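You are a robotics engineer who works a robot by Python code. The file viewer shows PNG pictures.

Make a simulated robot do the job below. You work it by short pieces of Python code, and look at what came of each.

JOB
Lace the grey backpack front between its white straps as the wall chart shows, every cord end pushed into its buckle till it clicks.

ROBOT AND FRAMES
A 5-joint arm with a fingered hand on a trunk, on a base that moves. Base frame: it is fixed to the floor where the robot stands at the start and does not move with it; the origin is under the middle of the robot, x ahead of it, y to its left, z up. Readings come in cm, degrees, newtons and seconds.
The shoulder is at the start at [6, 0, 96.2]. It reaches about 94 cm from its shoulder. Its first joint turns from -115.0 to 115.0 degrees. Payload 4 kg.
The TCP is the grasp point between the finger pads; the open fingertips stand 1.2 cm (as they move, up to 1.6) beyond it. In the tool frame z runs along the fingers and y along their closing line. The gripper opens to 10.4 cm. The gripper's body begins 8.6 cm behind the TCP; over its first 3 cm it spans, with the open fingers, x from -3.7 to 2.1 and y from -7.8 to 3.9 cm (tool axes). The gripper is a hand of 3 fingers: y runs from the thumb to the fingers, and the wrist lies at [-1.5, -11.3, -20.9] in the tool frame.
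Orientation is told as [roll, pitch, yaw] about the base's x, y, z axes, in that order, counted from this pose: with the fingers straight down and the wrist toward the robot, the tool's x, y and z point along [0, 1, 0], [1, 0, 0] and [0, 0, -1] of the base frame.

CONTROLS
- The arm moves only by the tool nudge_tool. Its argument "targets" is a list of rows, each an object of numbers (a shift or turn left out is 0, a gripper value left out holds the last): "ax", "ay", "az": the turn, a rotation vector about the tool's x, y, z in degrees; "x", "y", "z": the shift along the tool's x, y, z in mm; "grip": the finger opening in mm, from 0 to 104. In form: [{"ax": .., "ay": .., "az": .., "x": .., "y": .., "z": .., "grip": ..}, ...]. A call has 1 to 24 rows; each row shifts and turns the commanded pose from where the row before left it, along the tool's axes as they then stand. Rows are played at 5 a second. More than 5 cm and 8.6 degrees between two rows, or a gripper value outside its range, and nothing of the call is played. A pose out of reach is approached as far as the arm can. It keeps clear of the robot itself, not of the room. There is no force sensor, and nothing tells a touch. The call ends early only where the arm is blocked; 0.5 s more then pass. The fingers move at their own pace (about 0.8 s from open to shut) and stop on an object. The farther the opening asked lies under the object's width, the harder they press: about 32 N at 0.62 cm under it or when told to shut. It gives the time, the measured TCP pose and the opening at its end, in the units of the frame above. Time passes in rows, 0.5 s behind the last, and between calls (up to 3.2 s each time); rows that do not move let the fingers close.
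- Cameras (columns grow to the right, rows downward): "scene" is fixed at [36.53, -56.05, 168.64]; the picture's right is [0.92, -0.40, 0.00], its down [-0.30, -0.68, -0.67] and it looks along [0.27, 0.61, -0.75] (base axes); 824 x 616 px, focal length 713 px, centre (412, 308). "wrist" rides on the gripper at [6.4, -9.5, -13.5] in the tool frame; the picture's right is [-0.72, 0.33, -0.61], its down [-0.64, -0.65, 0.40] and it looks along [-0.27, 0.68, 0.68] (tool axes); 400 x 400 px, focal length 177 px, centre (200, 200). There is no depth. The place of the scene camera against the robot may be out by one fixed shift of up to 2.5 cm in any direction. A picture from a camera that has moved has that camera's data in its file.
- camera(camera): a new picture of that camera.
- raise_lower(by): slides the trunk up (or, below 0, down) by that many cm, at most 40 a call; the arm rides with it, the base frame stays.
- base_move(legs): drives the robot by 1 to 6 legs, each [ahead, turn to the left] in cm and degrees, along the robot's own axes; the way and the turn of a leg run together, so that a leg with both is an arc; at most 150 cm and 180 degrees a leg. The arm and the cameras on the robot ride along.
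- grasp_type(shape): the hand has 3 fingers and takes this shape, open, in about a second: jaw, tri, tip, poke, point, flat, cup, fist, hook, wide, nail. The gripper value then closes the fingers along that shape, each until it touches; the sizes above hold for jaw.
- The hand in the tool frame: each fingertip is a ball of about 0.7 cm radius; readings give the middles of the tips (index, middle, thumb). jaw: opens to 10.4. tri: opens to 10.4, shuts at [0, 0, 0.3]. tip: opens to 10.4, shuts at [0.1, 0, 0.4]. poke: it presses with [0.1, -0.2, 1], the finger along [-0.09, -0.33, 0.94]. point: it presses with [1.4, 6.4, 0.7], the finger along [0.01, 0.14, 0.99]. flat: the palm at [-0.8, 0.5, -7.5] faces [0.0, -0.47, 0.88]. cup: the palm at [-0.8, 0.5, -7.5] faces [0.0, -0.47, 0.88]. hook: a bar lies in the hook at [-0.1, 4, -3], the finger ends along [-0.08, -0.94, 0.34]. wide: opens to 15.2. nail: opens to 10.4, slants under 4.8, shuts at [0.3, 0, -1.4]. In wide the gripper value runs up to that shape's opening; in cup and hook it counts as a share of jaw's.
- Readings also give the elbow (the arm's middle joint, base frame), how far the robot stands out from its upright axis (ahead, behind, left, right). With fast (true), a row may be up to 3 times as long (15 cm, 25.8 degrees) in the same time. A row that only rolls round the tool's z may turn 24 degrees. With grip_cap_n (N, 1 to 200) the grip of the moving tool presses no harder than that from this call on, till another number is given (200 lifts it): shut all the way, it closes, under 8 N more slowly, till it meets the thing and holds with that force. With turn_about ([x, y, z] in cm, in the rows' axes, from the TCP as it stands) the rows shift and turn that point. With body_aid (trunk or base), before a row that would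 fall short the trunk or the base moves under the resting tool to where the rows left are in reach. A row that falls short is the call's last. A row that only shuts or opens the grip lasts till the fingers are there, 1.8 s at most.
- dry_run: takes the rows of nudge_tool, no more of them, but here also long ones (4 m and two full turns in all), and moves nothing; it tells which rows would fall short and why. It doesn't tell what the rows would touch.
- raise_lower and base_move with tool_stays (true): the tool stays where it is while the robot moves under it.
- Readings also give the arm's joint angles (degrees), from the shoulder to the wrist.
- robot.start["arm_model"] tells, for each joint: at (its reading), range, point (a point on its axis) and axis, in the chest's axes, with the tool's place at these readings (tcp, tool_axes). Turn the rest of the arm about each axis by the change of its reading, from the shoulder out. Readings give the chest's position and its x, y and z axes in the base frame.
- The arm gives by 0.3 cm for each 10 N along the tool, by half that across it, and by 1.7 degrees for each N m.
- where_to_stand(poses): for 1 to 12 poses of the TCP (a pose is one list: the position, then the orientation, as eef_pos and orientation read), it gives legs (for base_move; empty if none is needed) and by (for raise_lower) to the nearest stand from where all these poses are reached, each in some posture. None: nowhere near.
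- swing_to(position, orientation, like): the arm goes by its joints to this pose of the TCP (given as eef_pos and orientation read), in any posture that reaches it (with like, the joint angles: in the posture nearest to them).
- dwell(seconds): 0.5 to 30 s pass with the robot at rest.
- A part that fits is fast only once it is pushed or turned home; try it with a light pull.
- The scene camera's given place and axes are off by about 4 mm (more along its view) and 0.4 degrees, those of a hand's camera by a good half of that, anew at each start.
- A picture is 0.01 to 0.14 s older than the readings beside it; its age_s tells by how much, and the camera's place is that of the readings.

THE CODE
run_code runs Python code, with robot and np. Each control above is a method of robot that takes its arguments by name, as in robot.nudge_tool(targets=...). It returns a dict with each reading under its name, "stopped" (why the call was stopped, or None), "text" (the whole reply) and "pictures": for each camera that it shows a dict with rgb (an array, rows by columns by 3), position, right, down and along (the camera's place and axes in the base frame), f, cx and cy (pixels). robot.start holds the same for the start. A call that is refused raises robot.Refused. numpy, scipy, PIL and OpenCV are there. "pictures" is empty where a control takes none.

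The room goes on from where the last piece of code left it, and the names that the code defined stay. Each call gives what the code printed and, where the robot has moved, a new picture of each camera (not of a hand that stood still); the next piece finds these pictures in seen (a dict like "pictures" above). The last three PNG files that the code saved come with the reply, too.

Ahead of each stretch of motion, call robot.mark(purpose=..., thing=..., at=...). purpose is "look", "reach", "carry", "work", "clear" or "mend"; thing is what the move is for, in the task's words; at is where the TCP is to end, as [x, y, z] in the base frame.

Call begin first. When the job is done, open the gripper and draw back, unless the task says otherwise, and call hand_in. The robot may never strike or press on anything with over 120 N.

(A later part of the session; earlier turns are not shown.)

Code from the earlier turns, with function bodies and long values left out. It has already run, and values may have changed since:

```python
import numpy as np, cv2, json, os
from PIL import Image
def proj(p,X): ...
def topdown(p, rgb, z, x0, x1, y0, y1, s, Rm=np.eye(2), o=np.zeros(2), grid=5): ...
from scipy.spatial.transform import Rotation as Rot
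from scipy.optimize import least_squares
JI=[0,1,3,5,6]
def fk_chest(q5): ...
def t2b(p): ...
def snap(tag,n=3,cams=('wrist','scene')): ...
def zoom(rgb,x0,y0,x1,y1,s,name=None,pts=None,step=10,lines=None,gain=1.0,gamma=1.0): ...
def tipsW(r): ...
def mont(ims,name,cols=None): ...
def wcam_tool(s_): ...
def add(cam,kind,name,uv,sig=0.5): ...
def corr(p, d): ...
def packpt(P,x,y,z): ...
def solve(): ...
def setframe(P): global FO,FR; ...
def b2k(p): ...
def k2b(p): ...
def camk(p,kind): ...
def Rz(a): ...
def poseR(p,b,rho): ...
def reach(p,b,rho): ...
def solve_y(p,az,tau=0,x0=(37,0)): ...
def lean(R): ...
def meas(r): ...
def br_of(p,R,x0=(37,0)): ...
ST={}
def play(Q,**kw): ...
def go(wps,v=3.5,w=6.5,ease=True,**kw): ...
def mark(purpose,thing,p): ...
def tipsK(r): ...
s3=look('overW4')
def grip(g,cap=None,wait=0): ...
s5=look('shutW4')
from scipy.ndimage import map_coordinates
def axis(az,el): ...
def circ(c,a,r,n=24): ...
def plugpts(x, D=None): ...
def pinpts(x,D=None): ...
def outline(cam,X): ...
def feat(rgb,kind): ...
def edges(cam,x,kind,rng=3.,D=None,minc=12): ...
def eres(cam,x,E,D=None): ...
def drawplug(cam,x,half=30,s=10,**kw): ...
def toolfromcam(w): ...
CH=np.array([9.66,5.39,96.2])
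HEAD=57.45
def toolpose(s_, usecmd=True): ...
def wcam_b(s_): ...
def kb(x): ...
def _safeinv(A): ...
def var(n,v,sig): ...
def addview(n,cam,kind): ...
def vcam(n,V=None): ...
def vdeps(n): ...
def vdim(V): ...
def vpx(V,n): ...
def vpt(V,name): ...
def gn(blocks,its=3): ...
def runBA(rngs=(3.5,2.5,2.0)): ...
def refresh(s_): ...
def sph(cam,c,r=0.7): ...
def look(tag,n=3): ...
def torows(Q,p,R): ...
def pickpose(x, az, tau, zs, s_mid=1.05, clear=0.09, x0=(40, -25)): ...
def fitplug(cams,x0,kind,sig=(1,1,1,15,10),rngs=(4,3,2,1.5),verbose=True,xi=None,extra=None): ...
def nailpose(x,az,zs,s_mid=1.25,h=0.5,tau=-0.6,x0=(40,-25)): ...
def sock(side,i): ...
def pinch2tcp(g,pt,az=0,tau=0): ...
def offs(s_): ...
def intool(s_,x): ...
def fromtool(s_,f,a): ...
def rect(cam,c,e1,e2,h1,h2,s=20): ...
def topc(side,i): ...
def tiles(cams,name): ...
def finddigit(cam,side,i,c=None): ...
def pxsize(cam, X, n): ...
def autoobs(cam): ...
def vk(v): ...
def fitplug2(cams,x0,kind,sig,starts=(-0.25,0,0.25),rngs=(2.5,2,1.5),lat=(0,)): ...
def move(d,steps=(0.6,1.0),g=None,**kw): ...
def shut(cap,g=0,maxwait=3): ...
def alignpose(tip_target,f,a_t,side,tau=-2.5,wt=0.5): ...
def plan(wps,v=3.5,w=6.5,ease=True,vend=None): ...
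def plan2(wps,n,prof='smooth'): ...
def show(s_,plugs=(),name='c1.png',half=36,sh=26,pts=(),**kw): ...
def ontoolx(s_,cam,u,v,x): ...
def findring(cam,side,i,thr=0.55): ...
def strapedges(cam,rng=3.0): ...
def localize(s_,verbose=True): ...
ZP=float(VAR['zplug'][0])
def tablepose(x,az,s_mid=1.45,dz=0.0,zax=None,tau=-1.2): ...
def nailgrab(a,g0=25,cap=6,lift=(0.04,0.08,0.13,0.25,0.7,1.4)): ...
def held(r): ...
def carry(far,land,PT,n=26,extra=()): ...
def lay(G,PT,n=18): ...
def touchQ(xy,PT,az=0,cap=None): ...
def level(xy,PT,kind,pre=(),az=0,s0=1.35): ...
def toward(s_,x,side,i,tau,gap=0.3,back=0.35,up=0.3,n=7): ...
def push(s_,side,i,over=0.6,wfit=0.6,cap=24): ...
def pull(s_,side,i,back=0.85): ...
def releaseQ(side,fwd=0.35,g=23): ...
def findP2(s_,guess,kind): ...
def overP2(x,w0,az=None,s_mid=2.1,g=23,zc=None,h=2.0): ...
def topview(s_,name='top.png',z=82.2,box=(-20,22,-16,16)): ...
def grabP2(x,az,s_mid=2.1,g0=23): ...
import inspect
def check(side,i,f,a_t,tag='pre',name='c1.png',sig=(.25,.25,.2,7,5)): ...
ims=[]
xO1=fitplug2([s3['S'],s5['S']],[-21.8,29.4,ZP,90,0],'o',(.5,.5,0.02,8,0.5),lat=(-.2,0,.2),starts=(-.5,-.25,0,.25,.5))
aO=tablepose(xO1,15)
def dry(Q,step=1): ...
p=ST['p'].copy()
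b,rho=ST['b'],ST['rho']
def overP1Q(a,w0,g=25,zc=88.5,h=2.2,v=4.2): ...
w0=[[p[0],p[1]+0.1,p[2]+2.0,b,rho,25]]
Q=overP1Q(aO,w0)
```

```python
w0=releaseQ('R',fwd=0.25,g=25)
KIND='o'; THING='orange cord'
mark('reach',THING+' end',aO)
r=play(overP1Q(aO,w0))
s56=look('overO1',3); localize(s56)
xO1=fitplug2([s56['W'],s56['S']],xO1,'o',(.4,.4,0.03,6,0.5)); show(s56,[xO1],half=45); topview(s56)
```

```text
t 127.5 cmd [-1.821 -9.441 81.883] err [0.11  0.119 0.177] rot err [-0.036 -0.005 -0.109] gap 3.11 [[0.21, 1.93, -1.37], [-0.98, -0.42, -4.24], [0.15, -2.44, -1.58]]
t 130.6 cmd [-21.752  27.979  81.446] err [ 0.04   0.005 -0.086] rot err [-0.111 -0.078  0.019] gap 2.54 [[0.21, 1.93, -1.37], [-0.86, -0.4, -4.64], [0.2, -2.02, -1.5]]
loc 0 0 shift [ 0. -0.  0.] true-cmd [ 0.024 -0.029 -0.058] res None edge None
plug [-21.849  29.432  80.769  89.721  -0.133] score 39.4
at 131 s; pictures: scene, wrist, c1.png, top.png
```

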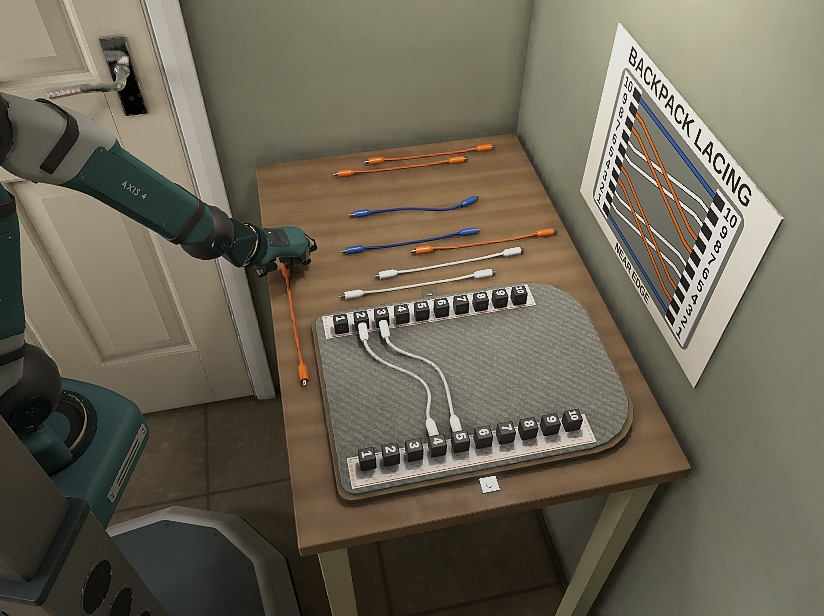

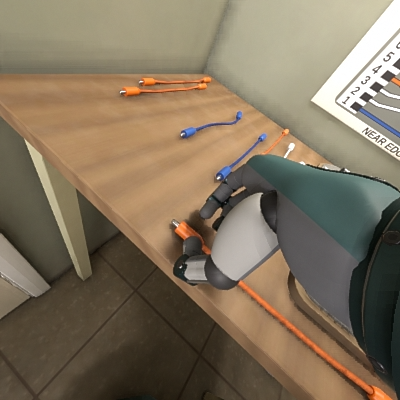

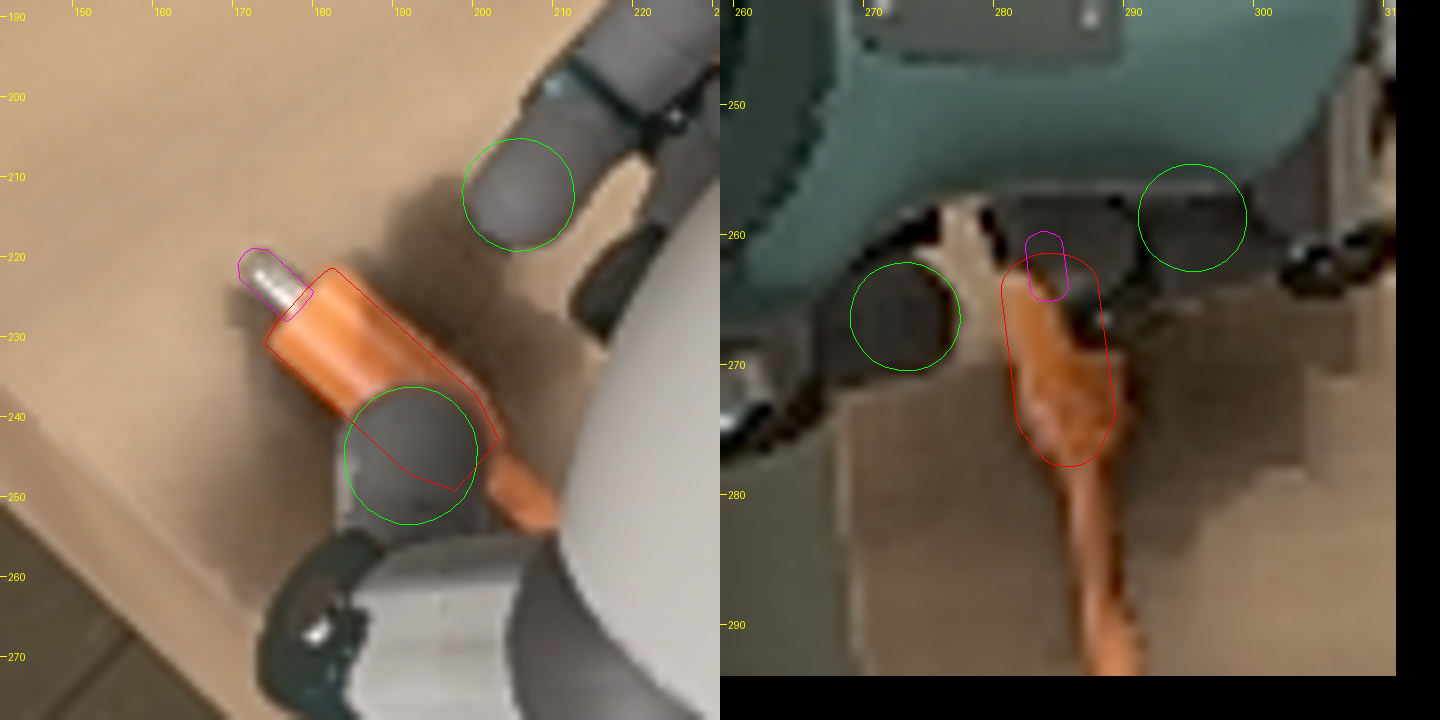

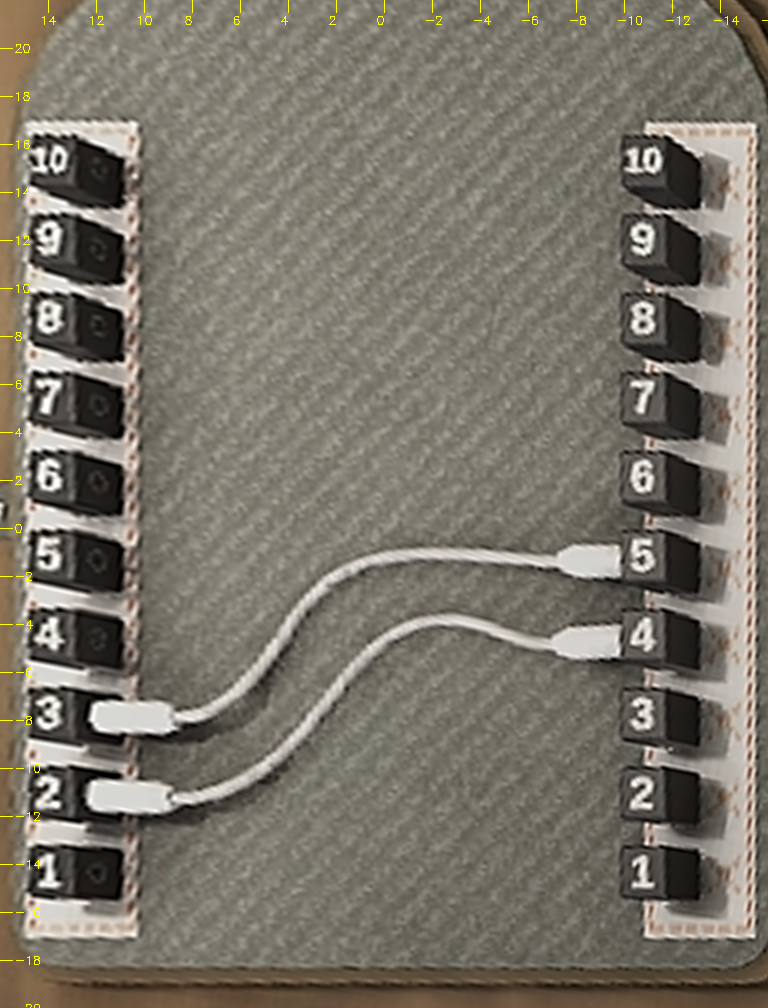

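```python
aO=tablepose(xO1,14,s_mid=1.5)
r=nailgrab(aO); ok=held(r)
s57=look('gotO1',3); T=s57['T']; g=(T[0]+T[2])/2
x=fitplug2([s57['W'],s57['S']],[*(g+1.5*axis(104,0)),104,0],'o',(.3,.3,.2,8,10),lat=(-.2,0,.2)); print(intool(s57,x)); show(s57,[x])
```

```text
pose [-21.872  28.215  79.25 ] b,rho 41.9 28.6 lean 18.6 reach 30.6 misalign -14.3
t 134.6 cmd [-21.872  28.215  80.65 ] err [ 0.025 -0.114  0.06 ] rot err [-0.111 -0.052  0.017] gap 0.94 [[0.28, 1.06, -1.42], [-0.94, -0.35, -5.41], [0.21, -1.34, -1.51]]
tips apart 2.4
plug [-22.443  29.247  82.208 102.282   2.272] score 44.9
(array([ 1.67 , -0.266, -1.085]), array([0.959, 0.031, 0.281]), np.float64(16.329014390430824), np.float64(1.8423845840375752))
at 135 s; pictures: scene, wrist, c1.png
```

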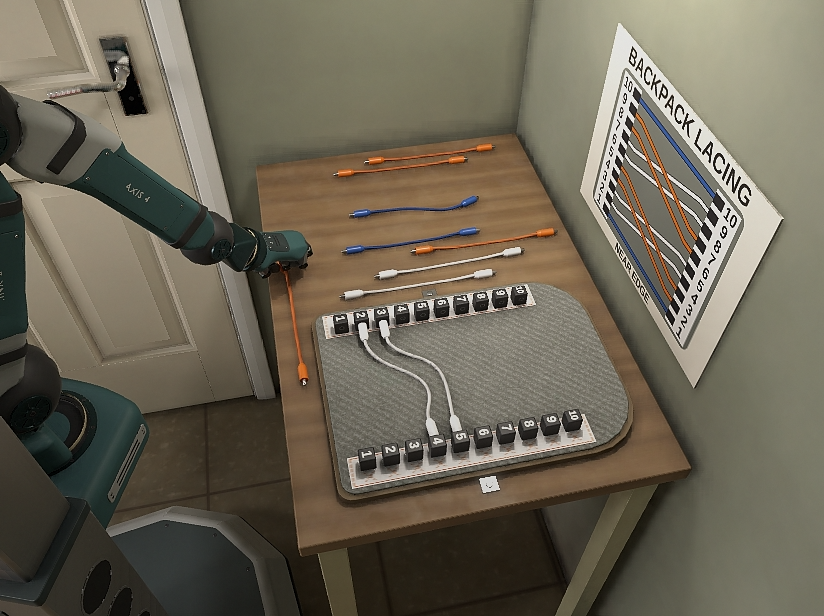

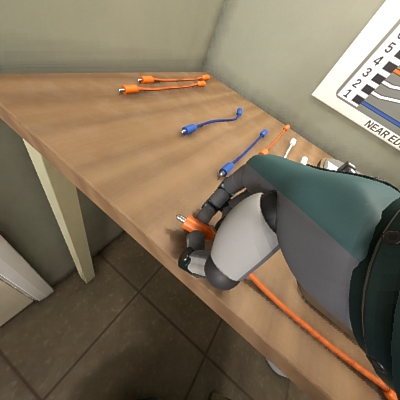

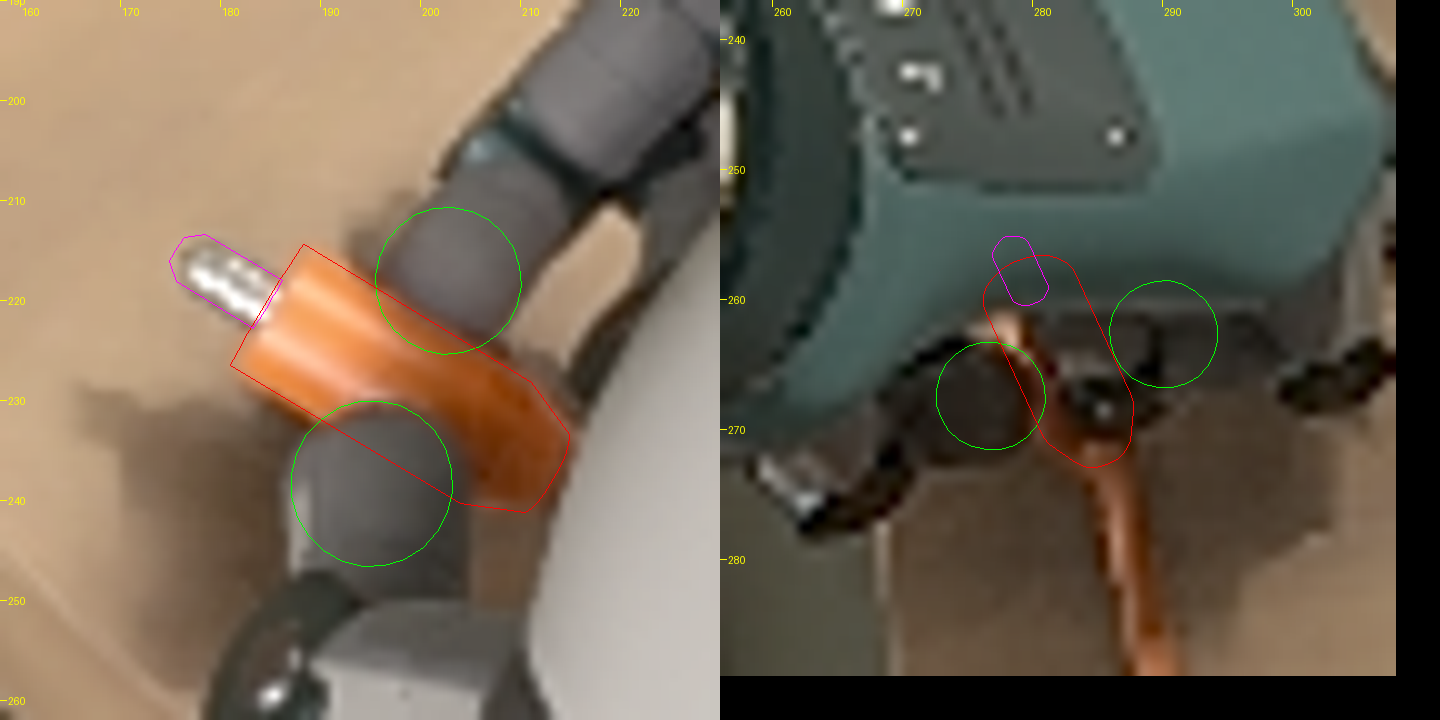

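```python
PT=np.array([0.25,-0.15,-1.45])
p=ST['p'].copy(); b,rho=ST['b'],ST['rho']
a=pinch2tcp([-15.3,-5.5,106.8],PT); print(a)
wps=[[-21.7,20.5,91.5,b-1,rho*0.8+a[4]*0.2,0],[-21.2,9.0,102.6,b*0.4+a[3]*0.6,rho*0.4+a[4]*0.6,0],[-18.8,2.5,105.7,a[3],rho*0.15+a[4]*0.85,0],a+[0]]
Q=plan2(wps,22,'smooth'); print(len(Q)); dry(Q)
mark('carry',THING,a)
r=play(Q)
```

```text
[np.float64(-15.150000000011337), np.float64(-5.912180265195993), np.float64(105.38751728188046), np.float64(37.482590681746046), np.float64(-10.697117187954936)]
22
would fall short: row 10, 11, 12, 13 (row 10: joint 2 at its end (1 is at the shoulder); short by 0.8 cm and 0.0 degrees; another posture of the arm reaches the last pose; with body_aid the robot looks for a place from which the rows are in reach)
fingertips at the last pose, as now bent (base frame): [[53.0, -2.4, 106.7], [51.4, -2.9, 110.8], [50.6, -2.0, 106.8]]
t 137.1 cmd [-15.15   -5.912 105.388] err [ -6.376  23.18  -10.488] rot err [ -2.104  17.367 -10.873] gap 0.71 [[0.41, 0.97, -1.28], [-0.85, -0.31, -5.7], [0.34, -1.33, -1.49]]
at 137 s; pictures: scene, wrist
```

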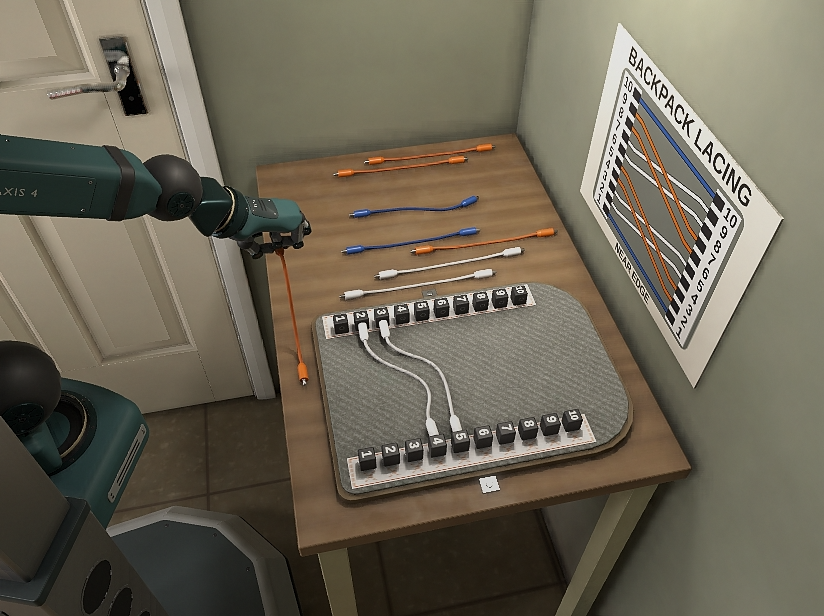

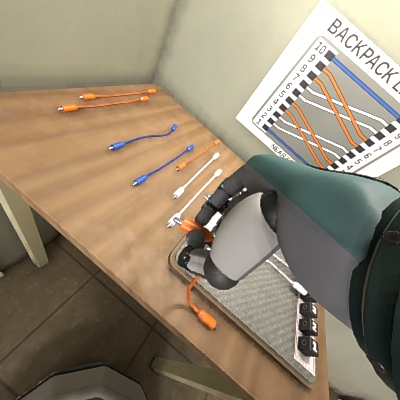

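```python
s58=snap('short',2); s58['r']=r
pb,Rb=toolpose(s58,usecmd=False); pf,Rf=fk_chest([r['joint angles'][j] for j in JI]); pf=Rz(HEAD)@pf+CH; Rf=Rz(HEAD)@Rf
print(b2k(pb),b2k(pf),meas(r)[0],b2k(toolfromcam(s58['wrist'])[0]))
pn=(b2k(pb)*2+b2k(pf))/3; R10=poseR(Q[9][:3],Q[9][3],Q[9][4])
print(np.degrees(Rot.from_matrix(R10.T@FR.T@Rb).as_rotvec()),np.degrees(Rot.from_matrix(R10.T@FR.T@Rf).as_rotvec()),np.degrees(Rot.from_matrix(R10.T@poseR(pn,Q[9][3],Q[9][4])).as_rotvec()))
def ik(q,j0=(50,0,120,20,0)):
    p=k2b(q[:3]); R=FR@poseR(q[:3],q[3],q[4])
    def res(j):
        pf,Rf=fk_chest(j); return np.r_[Rz(HEAD)@pf+CH-p,20*Rot.from_matrix(R.T@Rz(HEAD)@Rf).as_rotvec()]
    return least_squares(res,j0).x
for q in Q[[9,11,13,15,17,21]]: print(np.round(q,1),np.round(ik(q),1))
```

```text
[-21.577  17.269  94.948] [-21.577  17.375  95.05 ] [-21.526  17.268  94.9  ] [-21.628  17.27   94.995]
[-0.105  0.348 -0.222] [-0.197  0.496 -0.269] [ 0.125  0.028 -0.682]
[-21.6  16.8  95.7  40.5  16.1   0. ] [ 45.2 -18.9 138.   20.5  16.1]
[-21.3  10.7 101.4  39.6   7.5   0. ] [ 53.5 -25.4 132.4  33.4   7.4]
[-19.6   4.4 105.3  37.8  -2.5   0. ] [ 62.8 -24.4 124.4  42.2  -2.5]
[-17.3  -1.1 105.7  37.5  -8.    0. ] [ 70.7 -20.6 120.9  42.2  -8. ]
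[-15.9  -4.4 105.5  37.5 -10.1   0. ] [ 75.1 -17.7 118.8  41.4 -10.1]
[-15.2  -5.9 105.4  37.5 -10.7   0. ] [ 77.1 -16.1 117.7  40.9 -10.7]
at 137 s; pictures: none, as the robot has not moved
```

```python
ST.update(p=pn.copy(),R=R10.copy(),b=Q[9][3],rho=Q[9][4])
a=pinch2tcp([-15.3,-5.5,106.8],PT,tau=5); print(a)
wps=[[-20.8,13.2,98.6,29,11,0],[-19.6,7.5,103.0,21,3,0],[-17.6,1.5,105.4,24,-4,0],a+[0]]
Q=plan2(wps,16,'cos'); print(len(Q))
for q in Q: print(np.round(q,1),np.round(ik(q),1))
dry(Q)
```

```text
[np.float64(-15.274149548532893), np.float64(-5.893114785732811), np.float64(105.37441502554313), np.float64(32.42355735982168), np.float64(-10.659545332997126)]
16
[-21.6  17.2  95.1  39.9  15.9   0. ] [ 44.7 -17.8 137.9  19.9  15.9]
[-21.5  16.7  95.5  38.4  15.4   0. ] [ 45.4 -17.6 136.4  22.8  15.4]
[-21.3  15.9  96.2  35.9  14.5   0. ] [ 46.4 -17.2 133.9  27.4  14.5]
[-21.1  14.7  97.3  32.5  13.    0. ] [ 48.1 -16.4 130.4  33.5  13. ]
[-20.8  13.1  98.6  28.9  10.9   0. ] [ 50.4 -15.5 126.3  40.3  10.9]
[-20.4  11.3 100.2  25.3   8.4   0. ] [ 53.  -14.2 121.8  47.2   8.4]
[-20.    9.3 101.8  22.1   5.4   0. ] [ 55.9 -12.8 117.2  53.5   5.4]
[-19.5   7.  103.3  21.    2.4   0. ] [ 59.2 -12.2 114.2  57.    2.4]
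[-18.7   4.7 104.5  21.9  -0.4   0. ] [ 62.6 -12.3 112.3  58.1  -0.4]
[-17.9   2.4 105.3  23.4  -3.1   0. ] [ 66.  -12.3 111.2  57.7  -3.1]
[-17.1   0.1 105.4  25.1  -5.4   0. ] [ 69.3 -12.3 111.4  55.8  -5.4]
[-16.5  -2.  105.4  27.2  -7.4   0. ] [ 72.  -12.5 112.   53.3  -7.4]
[-16.   -3.6 105.4  29.3  -8.8   0. ] [ 74.2 -12.8 112.7  50.8  -8.8]
[-15.6  -4.9 105.4  31.   -9.9   0. ] [ 75.8 -13.  113.2  48.8  -9.9]
[-15.4  -5.6 105.4  32.1 -10.5   0. ] [ 76.8 -13.1 113.6  47.5 -10.5]
[-15.3  -5.9 105.4  32.4 -10.7   0. ] [ 77.1 -13.2 113.8  47.  -10.7]
every row is in reach
fingertips at the last pose, as now bent (base frame): [[53.1, -2.3, 106.4], [52.0, -2.8, 111.0], [50.8, -1.9, 106.9]]
at 137 s; pictures: scene, wrist
```

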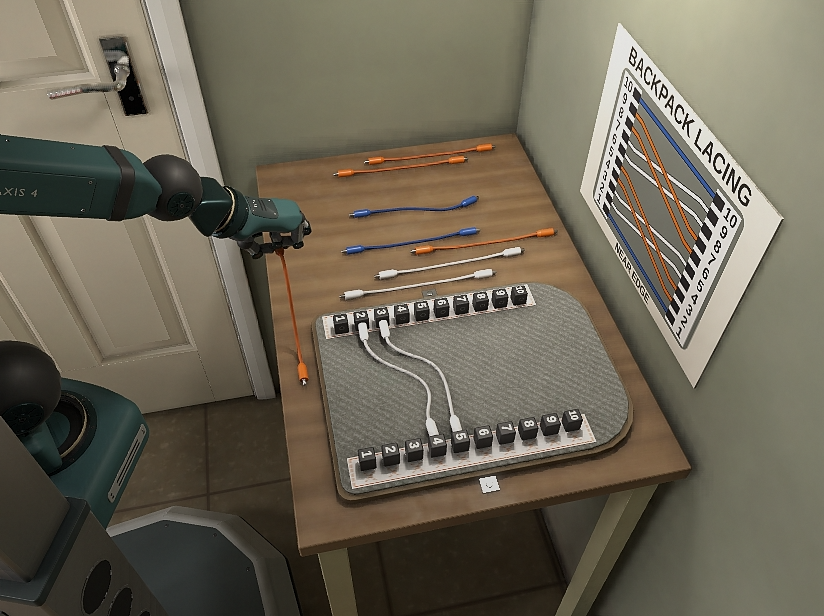

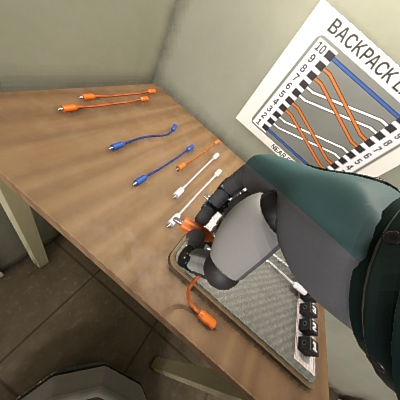

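```python
import re, ast
def probe(row):
    t=robot.dry_run(targets=[row])['text']; m=re.search(r'\(base frame\): (\[\[.*?\]\])',t)
    return np.array(ast.literal_eval(m.group(1))) if m else None
Tt=np.array(ST['r']['fingertips'])
rng=np.random.default_rng(0); obs=[]
for k in range(24):
    d=rng.uniform(-1,1,3)*(30 if k<8 else 1000); o=probe(dict(x=float(d[0]),y=float(d[1]),z=float(d[2])))
    if o is not None: obs.append((d/10,o))
print(len(obs))
def res(v):
    R=FR@ST['R']@Rot.from_rotvec(v[3:]).as_matrix(); p=k2b(ST['p']+v[:3])
    return np.concatenate([(p+(Tt+d)@R.T-o).ravel() for d,o in obs])
so=least_squares(res,np.zeros(6)); print(so.x[:3],np.degrees(so.x[3:]),np.abs(so.fun).max())
```

```text
24
[0.146 0.029 0.068] [ 0.086  0.397 -0.101] 0.13759152949995013
at 137 s; pictures: scene, wrist
```

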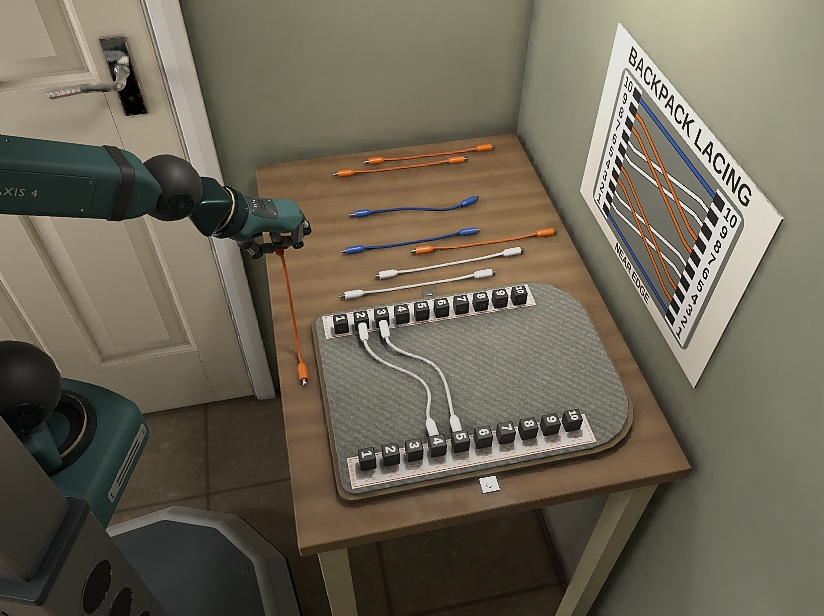

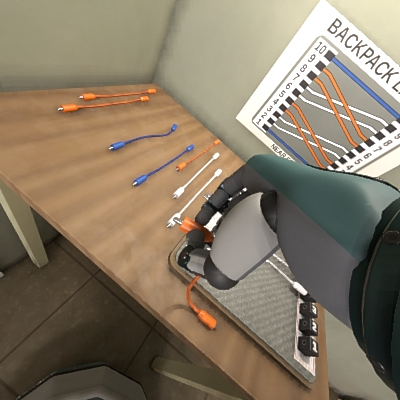

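```python
ST['p']=ST['p']+so.x[:3]; ST['R']=ST['R']@Rot.from_rotvec(so.x[3:]).as_matrix()
_play=play if '_play' not in globals() else _play
JL=np.array([[-111,111],[-17.3,154],[4,146],[-113,113],[-170,170]])
def play(Q,**kw):
    Q=np.array(Q,float); j=(50,0,120,20,0)
    for k,q in enumerate(Q):
        j=ik(q,j)
        if k>1 and ((j<JL[:,0]).any() or (j>JL[:,1]).any()): raise RuntimeError('joint limit at row %d: %s %s'%(k,np.round(q,1),np.round(j,1)))
    r=_play(Q,**kw)
    if 'out of reach' in r['text']: print(r['text']); raise RuntimeError('short')
    return r
wps=[[-20.8,13.2,98.6,30,11,0],[-19.6,7.5,103.0,23.5,3,0],[-17.6,1.5,105.4,25.5,-4,0],a+[0]]
Q=plan2(wps,17,'cos')
mark('carry',THING,a)
r=play(Q)
```

```text
t 141.1 cmd [-15.274  -5.893 105.374] err [-0.11  -0.09   0.036] rot err [ 0.074 -0.208 -0.257] gap 0.65 [[0.34, 0.96, -1.33], [-0.84, -0.39, -5.39], [0.17, -1.36, -1.54]]
at 141 s; pictures: scene, wrist
```

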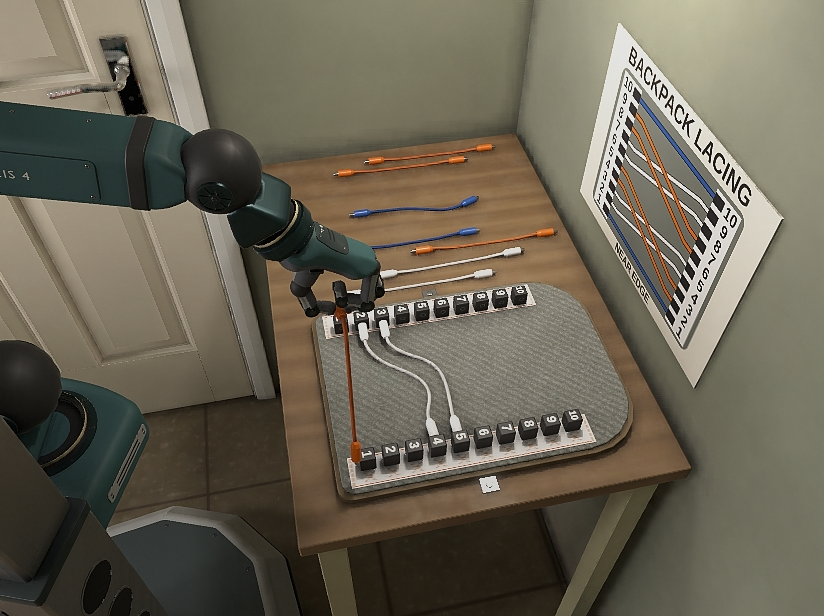

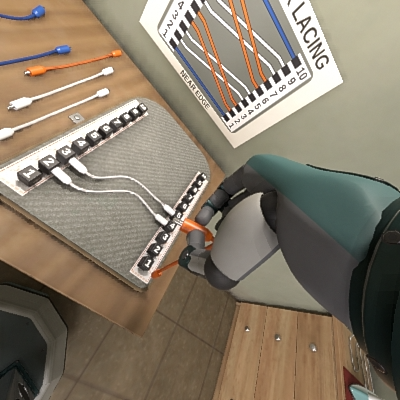

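```python
def hang(tag='hang',box=None):
    S_=[look(tag,1) for k in range(3)]; s_=S_[-1]; localize(s_)
    g=(s_['T'][0]+s_['T'][2])/2; X=g+[0,-3,-22]; ims=[]
    for s in (S_[0],S_[-1]):
        for cam,h in ((s['S'],30),(s['W'],30)):
            c=proj(cam,X).round(); ims.append(zoom(cam['rgb'],c[0]-h,c[1]-h,c[0]+h,c[1]+h,6,gamma=0.8))
    mont(ims,'m.png'); print('pinch',g,[s['r']['time_s'] for s in S_]); return s_
s59=hang()
```

```text
loc 15 57 shift [-0.046  0.005  0.045] true-cmd [-0.11  -0.056  0.048] res 0.05 edge -0.19
pinch [-15.459  -5.547 106.836] [141.1, 141.1, 141.1]
at 145 s; pictures: m.png
```

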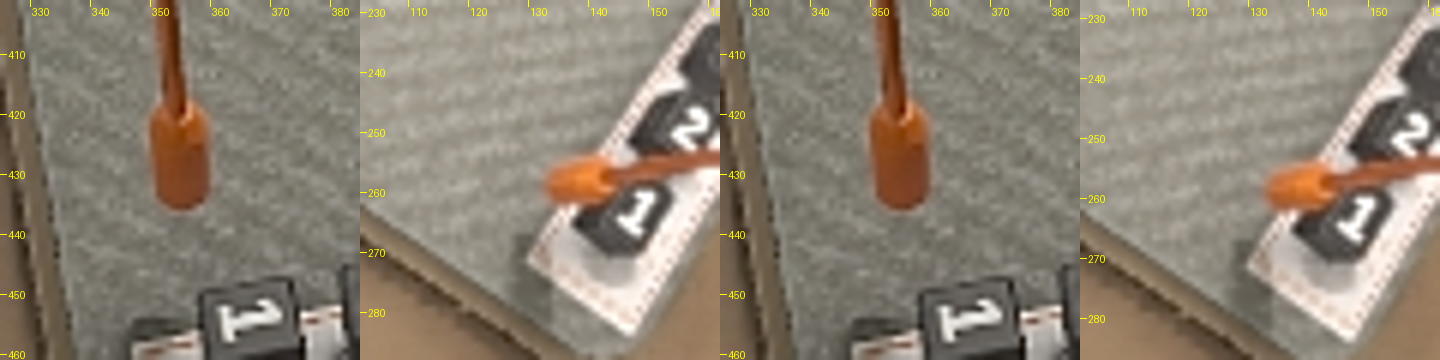

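```python
def hangfit(s_,kind,X0=None):
    # centroid of the hanging plug in both cameras, then an outline fit
    g=(s_['T'][0]+s_['T'][2])/2; best=None
    F=[cv2.GaussianBlur(feat(c['rgb'],kind).astype(np.float32),(0,0),sg) for c,sg in ((s_['S'],2.6),(s_['W'],2.2))]
    xs,ys,zs=np.meshgrid(g[0]+np.arange(-5,5,.1),g[1]+np.arange(-8,3,.1),g[2]+np.arange(-23.5,-17,.15),indexing='ij'); X=np.c_[xs.ravel(),ys.ravel(),zs.ravel()]
    sc=0
    for c,f in zip((s_['S'],s_['W']),F):
        uv=proj(c,X); sc=sc+map_coordinates(f,[uv[:,1]-.5,uv[:,0]-.5],order=1)/f.max()
    c=X[np.argmax(sc)]; print('hanging plug centre',c,'rel. pinch',c-g,'tip z',round(c[2]-2.25,2),'touch at pinch z',round(g[2]-(c[2]-2.25-81.76),2)); return c
c=hangfit(s59,'o')
s60=hang(); c=hangfit(s60,'o')
```

```text
hanging plug centre [-15.459  -9.047  87.386] rel. pinch [ -0.    -3.5  -19.45] tip z 85.14 touch at pinch z 103.46
loc 14 57 shift [-0.045  0.007  0.044] true-cmd [-0.109 -0.055  0.048] res 0.05 edge -0.19
pinch [-15.458  -5.545 106.835] [141.1, 141.1, 141.1]
hanging plug centre [-15.458  -9.045  87.385] rel. pinch [ -0.    -3.5  -19.45] tip z 85.13 touch at pinch z 103.46
at 145 s; pictures: m.png
```

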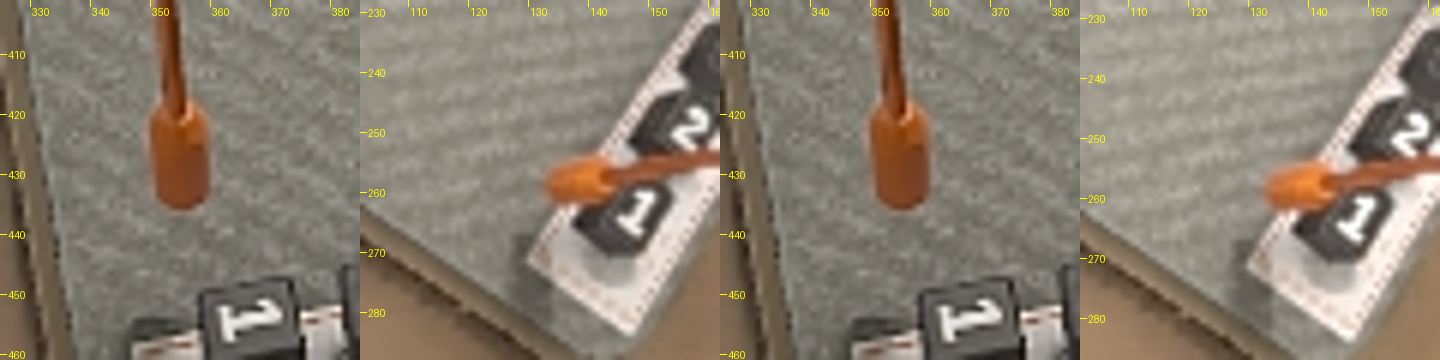

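```python
xh=fitplug2([s60['W'],s60['S']],[c[0],c[1]-0.1,c[2]-1.4,-90,-85],'o',(.4,.4,.5,60,5),starts=(-.4,0,.4)); print('touch z',106.84-(xh[2]-0.9-81.76))
ST['p']=ST['p']+np.array([-0.14,0,0.1])   # bring my record back to the known offset
G=[(-14.3,-3.6,105.1),(-13.3,-1.0,103.7),(-13,1.3,102.4),(-13,4.3,98.5),(-12.3,6.3,93.5),(-8.5,7.2,89.3),(-3.5,7.4,86.4),(-1.1,7.4,84.5)]
Q=lay(G,PT,n=20); print(len(Q), min(ik(q)[1] for q in Q))
mark('carry',THING+' end, left buckle 4',pinch2tcp([-1,7.4,82.42],PT))
s61,x=level((-1.0,7.4),PT,'o',pre=Q); topview(s61)
```

```text
plug [ -15.409   -9.124   85.579 -114.965  -88.693] score 61.3
touch z 103.92081024586192
20 -14.423423716445887
t 150.2 cmd [-0.819  7.272 80.958] err [0.186 0.181 0.132] rot err [-0.204  0.106  0.034] gap 0.84 [[0.27, 1.06, -1.39], [-0.82, -0.3, -5.52], [0.31, -1.32, -1.54]]
t 151.1 cmd [-0.819  7.272 81.058] err [ 0.183 -0.014  0.022] rot err [-0.312  0.103  0.125] gap 0.68 [[0.67, 0.92, -1.33], [-0.83, -0.25, -5.81], [0.33, -1.21, -1.59]]
loc 9 55 shift [ 0.011 -0.021 -0.005] true-cmd [0.118 0.012 0.017] res 0.1 edge -0.08
tips [ 0.187  7.837 82.478] [-1.949  7.48  82.659]
plug [-0.983  8.777 82.407 91.871 -0.765] score 45.5
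(array([ 1.601, -0.253, -1.206]), array([ 0.995, -0.035,  0.098]), np.float64(5.6119330347378416), np.float64(-2.0039013230692717))
at 151 s; pictures: scene, wrist, c1.png, top.png
```

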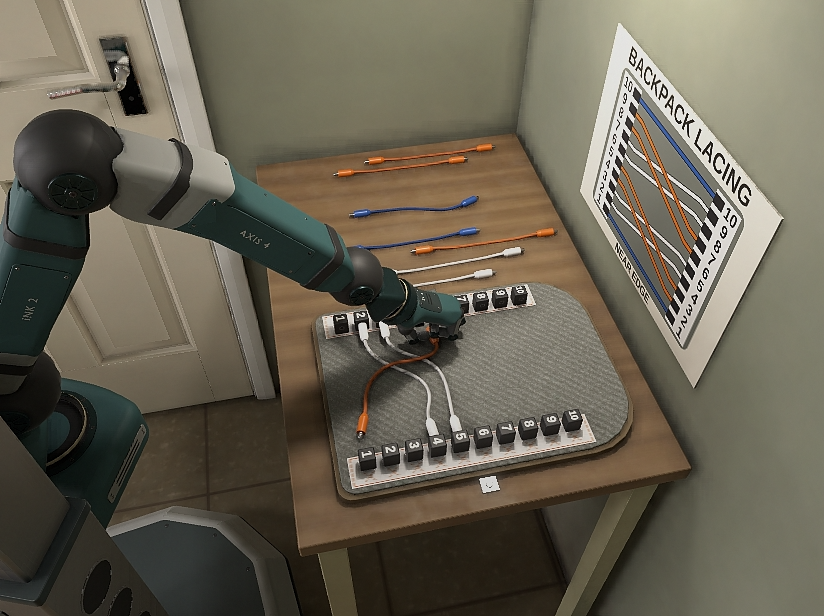

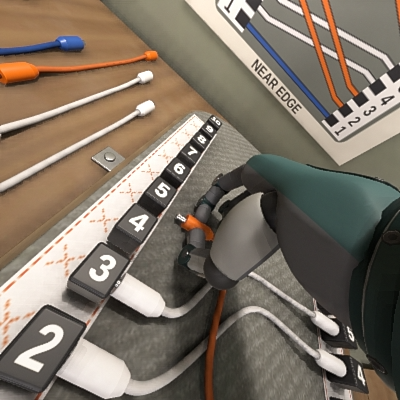

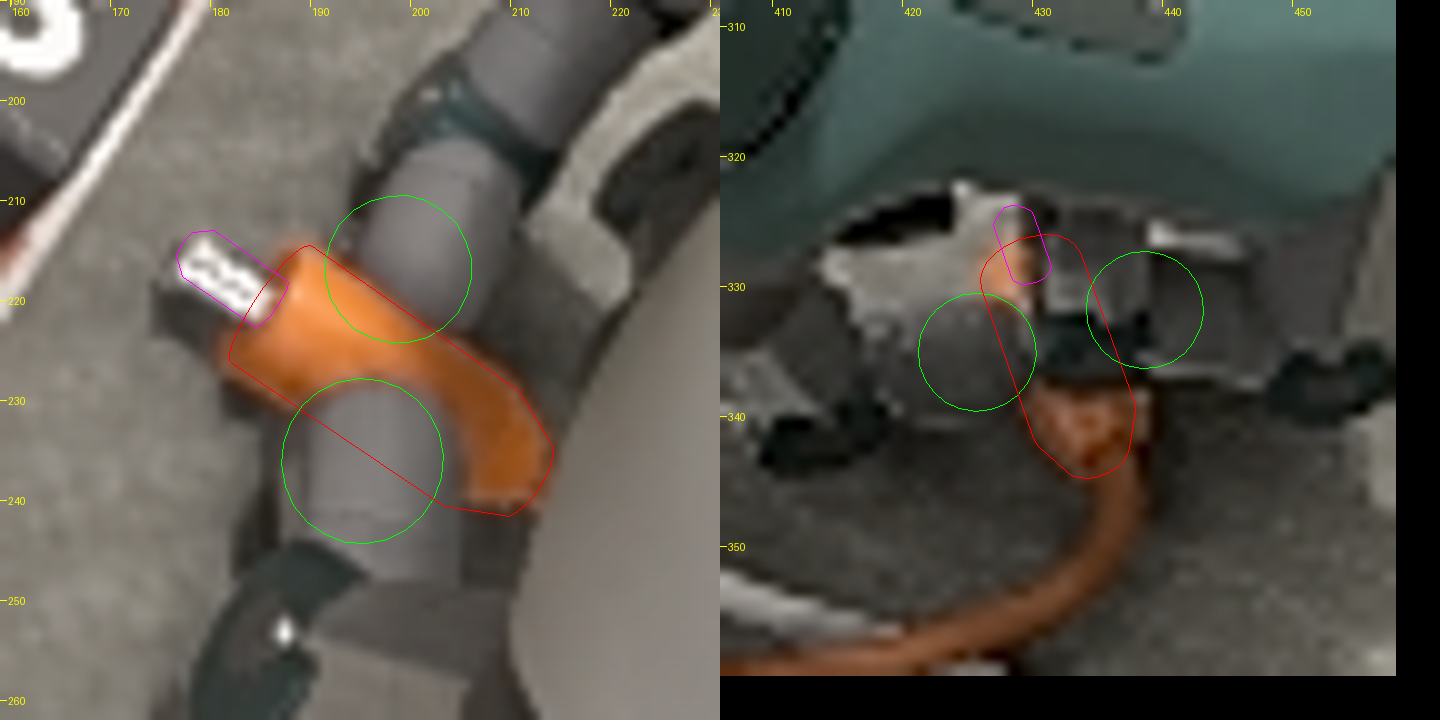

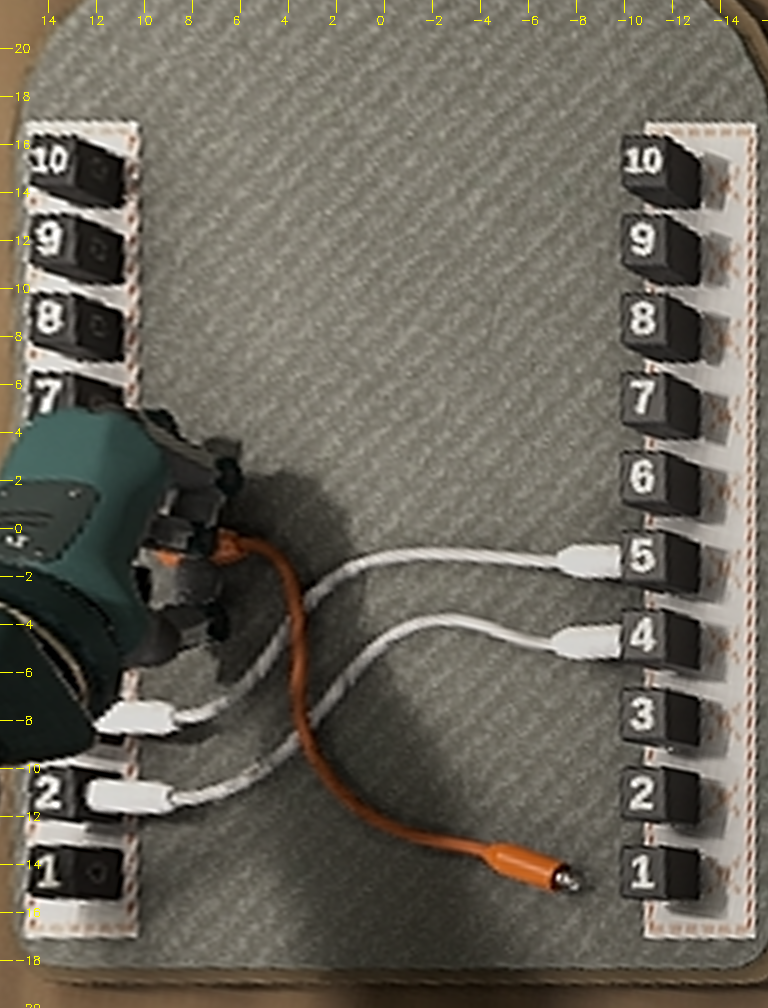

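```python
OFF=np.array([0.09,-0.02,-0.02])
s62=toward(s61,x,'L',4,14)
```

```text
align: az 89.9 el -0.2 lean 4.7 tau 14.0
t 153.1 cmd [-5.02   8.345 81.959] err [ 0.204 -0.045 -0.219] rot err [0.414 0.093 0.262] gap 0.62 [[0.22, 0.92, -1.43], [-0.85, -0.18, -5.92], [0.31, -1.27, -1.44]]
loc 13 46 shift [-0.046  0.005 -0.116] true-cmd [ 0.033  0.03  -0.215] res 0.06 edge -0.05
plug [-4.819  9.89  83.099 87.295 -0.078] score 52.9
(array([ 1.628, -0.231, -1.207]), array([0.996, 0.004, 0.085]), np.float64(4.854267217536307), np.float64(0.23347895582157058))
tip-socket fit [ 0.018 -0.224 -0.196] rigid [-0.042 -0.25  -0.197]
at 153 s; pictures: scene, wrist, c1.png
```

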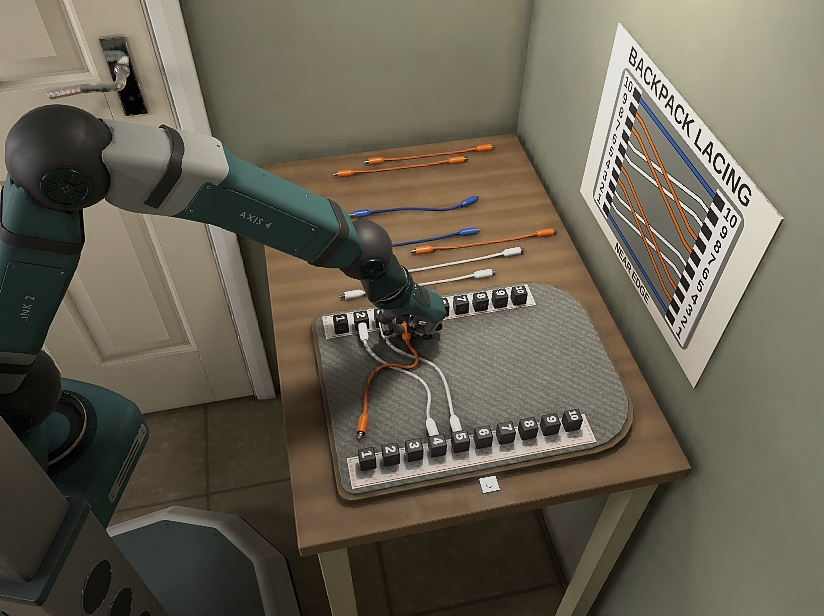

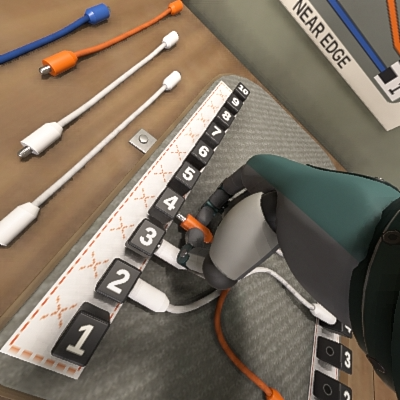

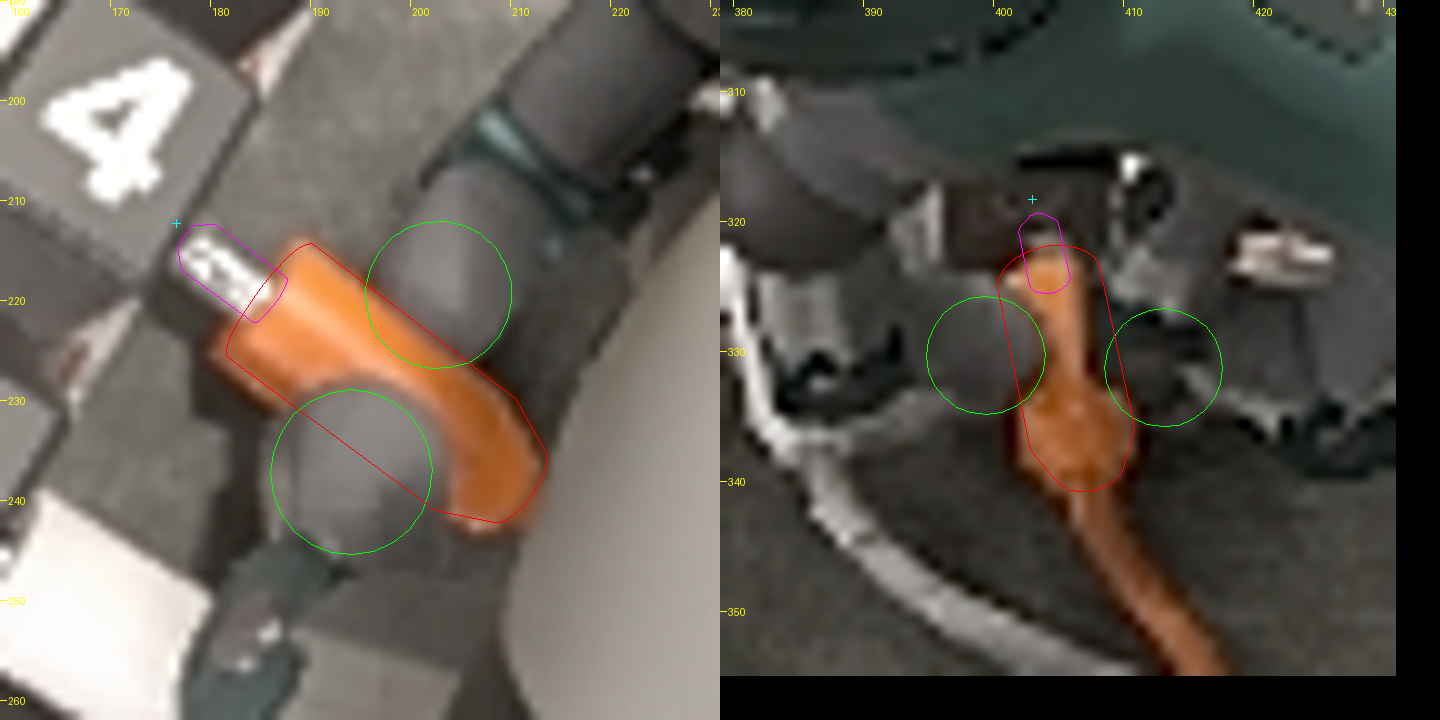

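```python
OFF=np.array([0.05,0.0,-0.18])
s63=push(s62,'L',4)
if s63['proud']<0.2: s64=pull(s63,'L',4,back=0.72)
```

```text
t 154.7 cmd [-5.014 10.069 82.155] err [ 0.118 -0.123  0.065] rot err [0.221 0.166 0.152] gap 0.55 [[0.37, 0.9, -1.24], [-0.85, -0.18, -5.92], [0.15, -1.21, -1.61]]
loc 12 40 shift [-0.044 -0.06  -0.041] true-cmd [ 0.014 -0.085 -0.024] res 0.04 edge -0.06
plug [-4.826 10.772 83.543 85.896  2.111] score 50.9
PUSH proud 0.24 force 7.7 face-socket [-0.032 -0.242  0.25 ]
at 155 s; pictures: scene, wrist, c2.png
```

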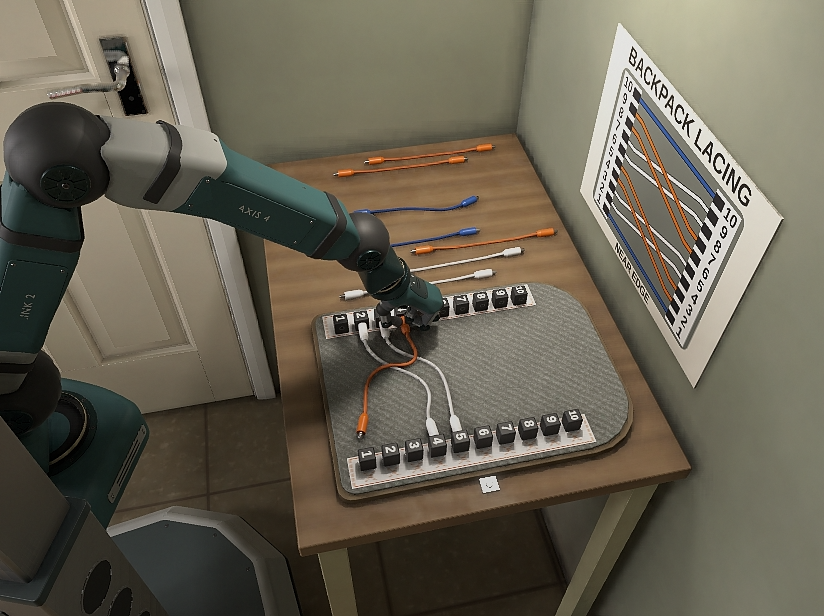

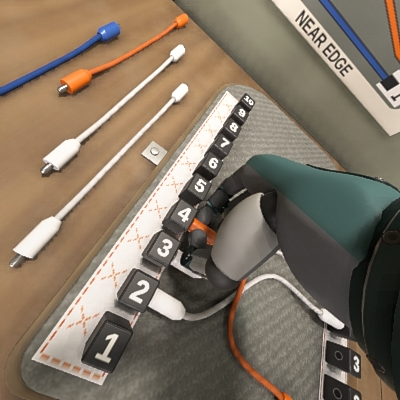

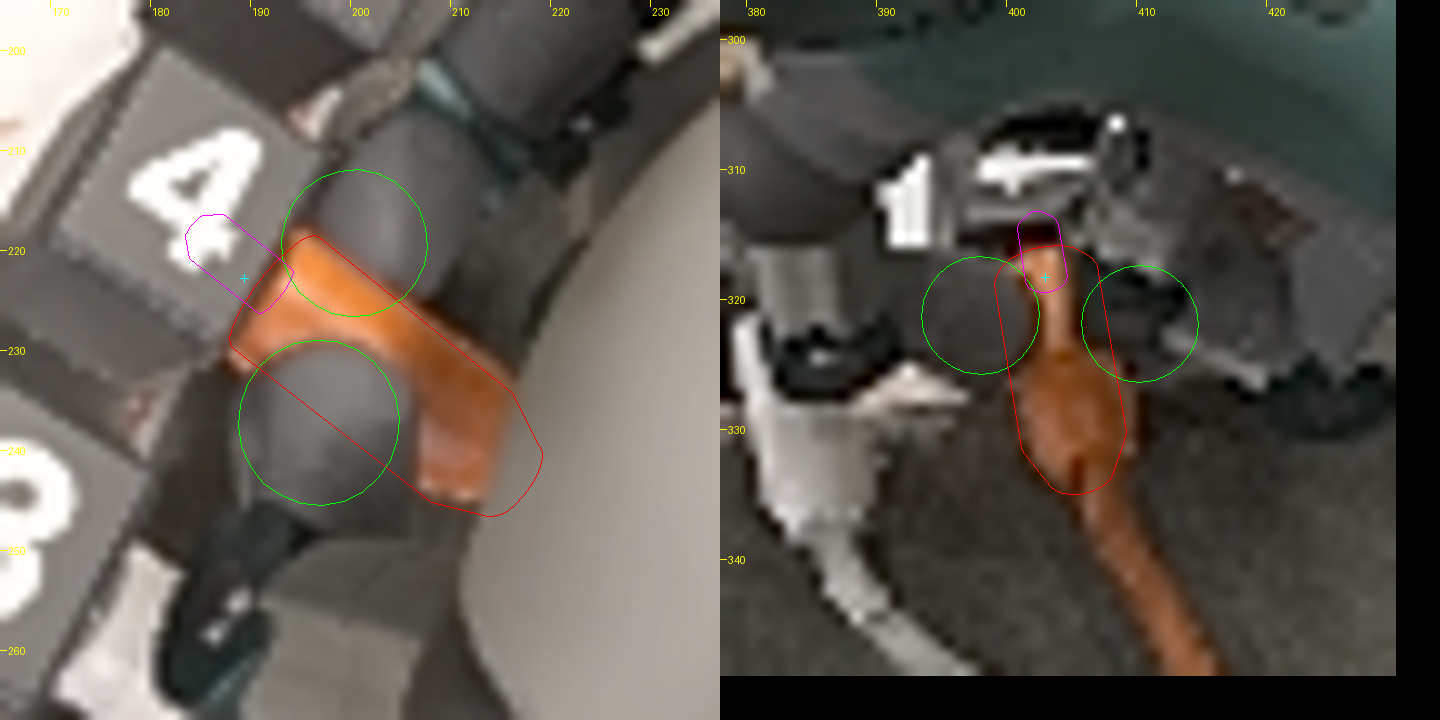

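```python
def seat(s_,side,i,kind=None,showit=True,name='c2.png',cams=None):
    sg=1 if side=='L' else -1; Sx=sock(side,i); kind=kind or KIND
    x=fitplug2(cams or [s_['S']],[Sx[0],Sx[1]-sg*0.2,Sx[2],90*sg,0],kind,(.1,.5,.02,3,1),starts=(-.6,-.3,0,.2))
    print('proud',round(-sg*(x[1]-Sx[1]),2))
    if showit: show(s_,[x],pts=[Sx],name=name)
    return x
x=seat(s63,'L',4)
for i in (2,3): seat(s56,'L',i,'w',False)
for i in (4,5): seat(s56,'R',i,'w',False)
```

```text
plug [-4.928 10.707 83.293 88.588  0.029] score 18.2
proud 0.31
plug [-11.263  10.953  83.294  88.057   0.157] score 34.5
proud 0.07
plug [-8.013 10.81  83.294 89.032  0.13 ] score 34.6
proud 0.21
plug [ -4.89  -10.893  83.294 -87.718  -0.009] score 32.2
proud 0.11
plug [ -1.626 -11.028  83.294 -90.384  -0.008] score 33.3
proud -0.02
at 155 s; pictures: c2.png
```

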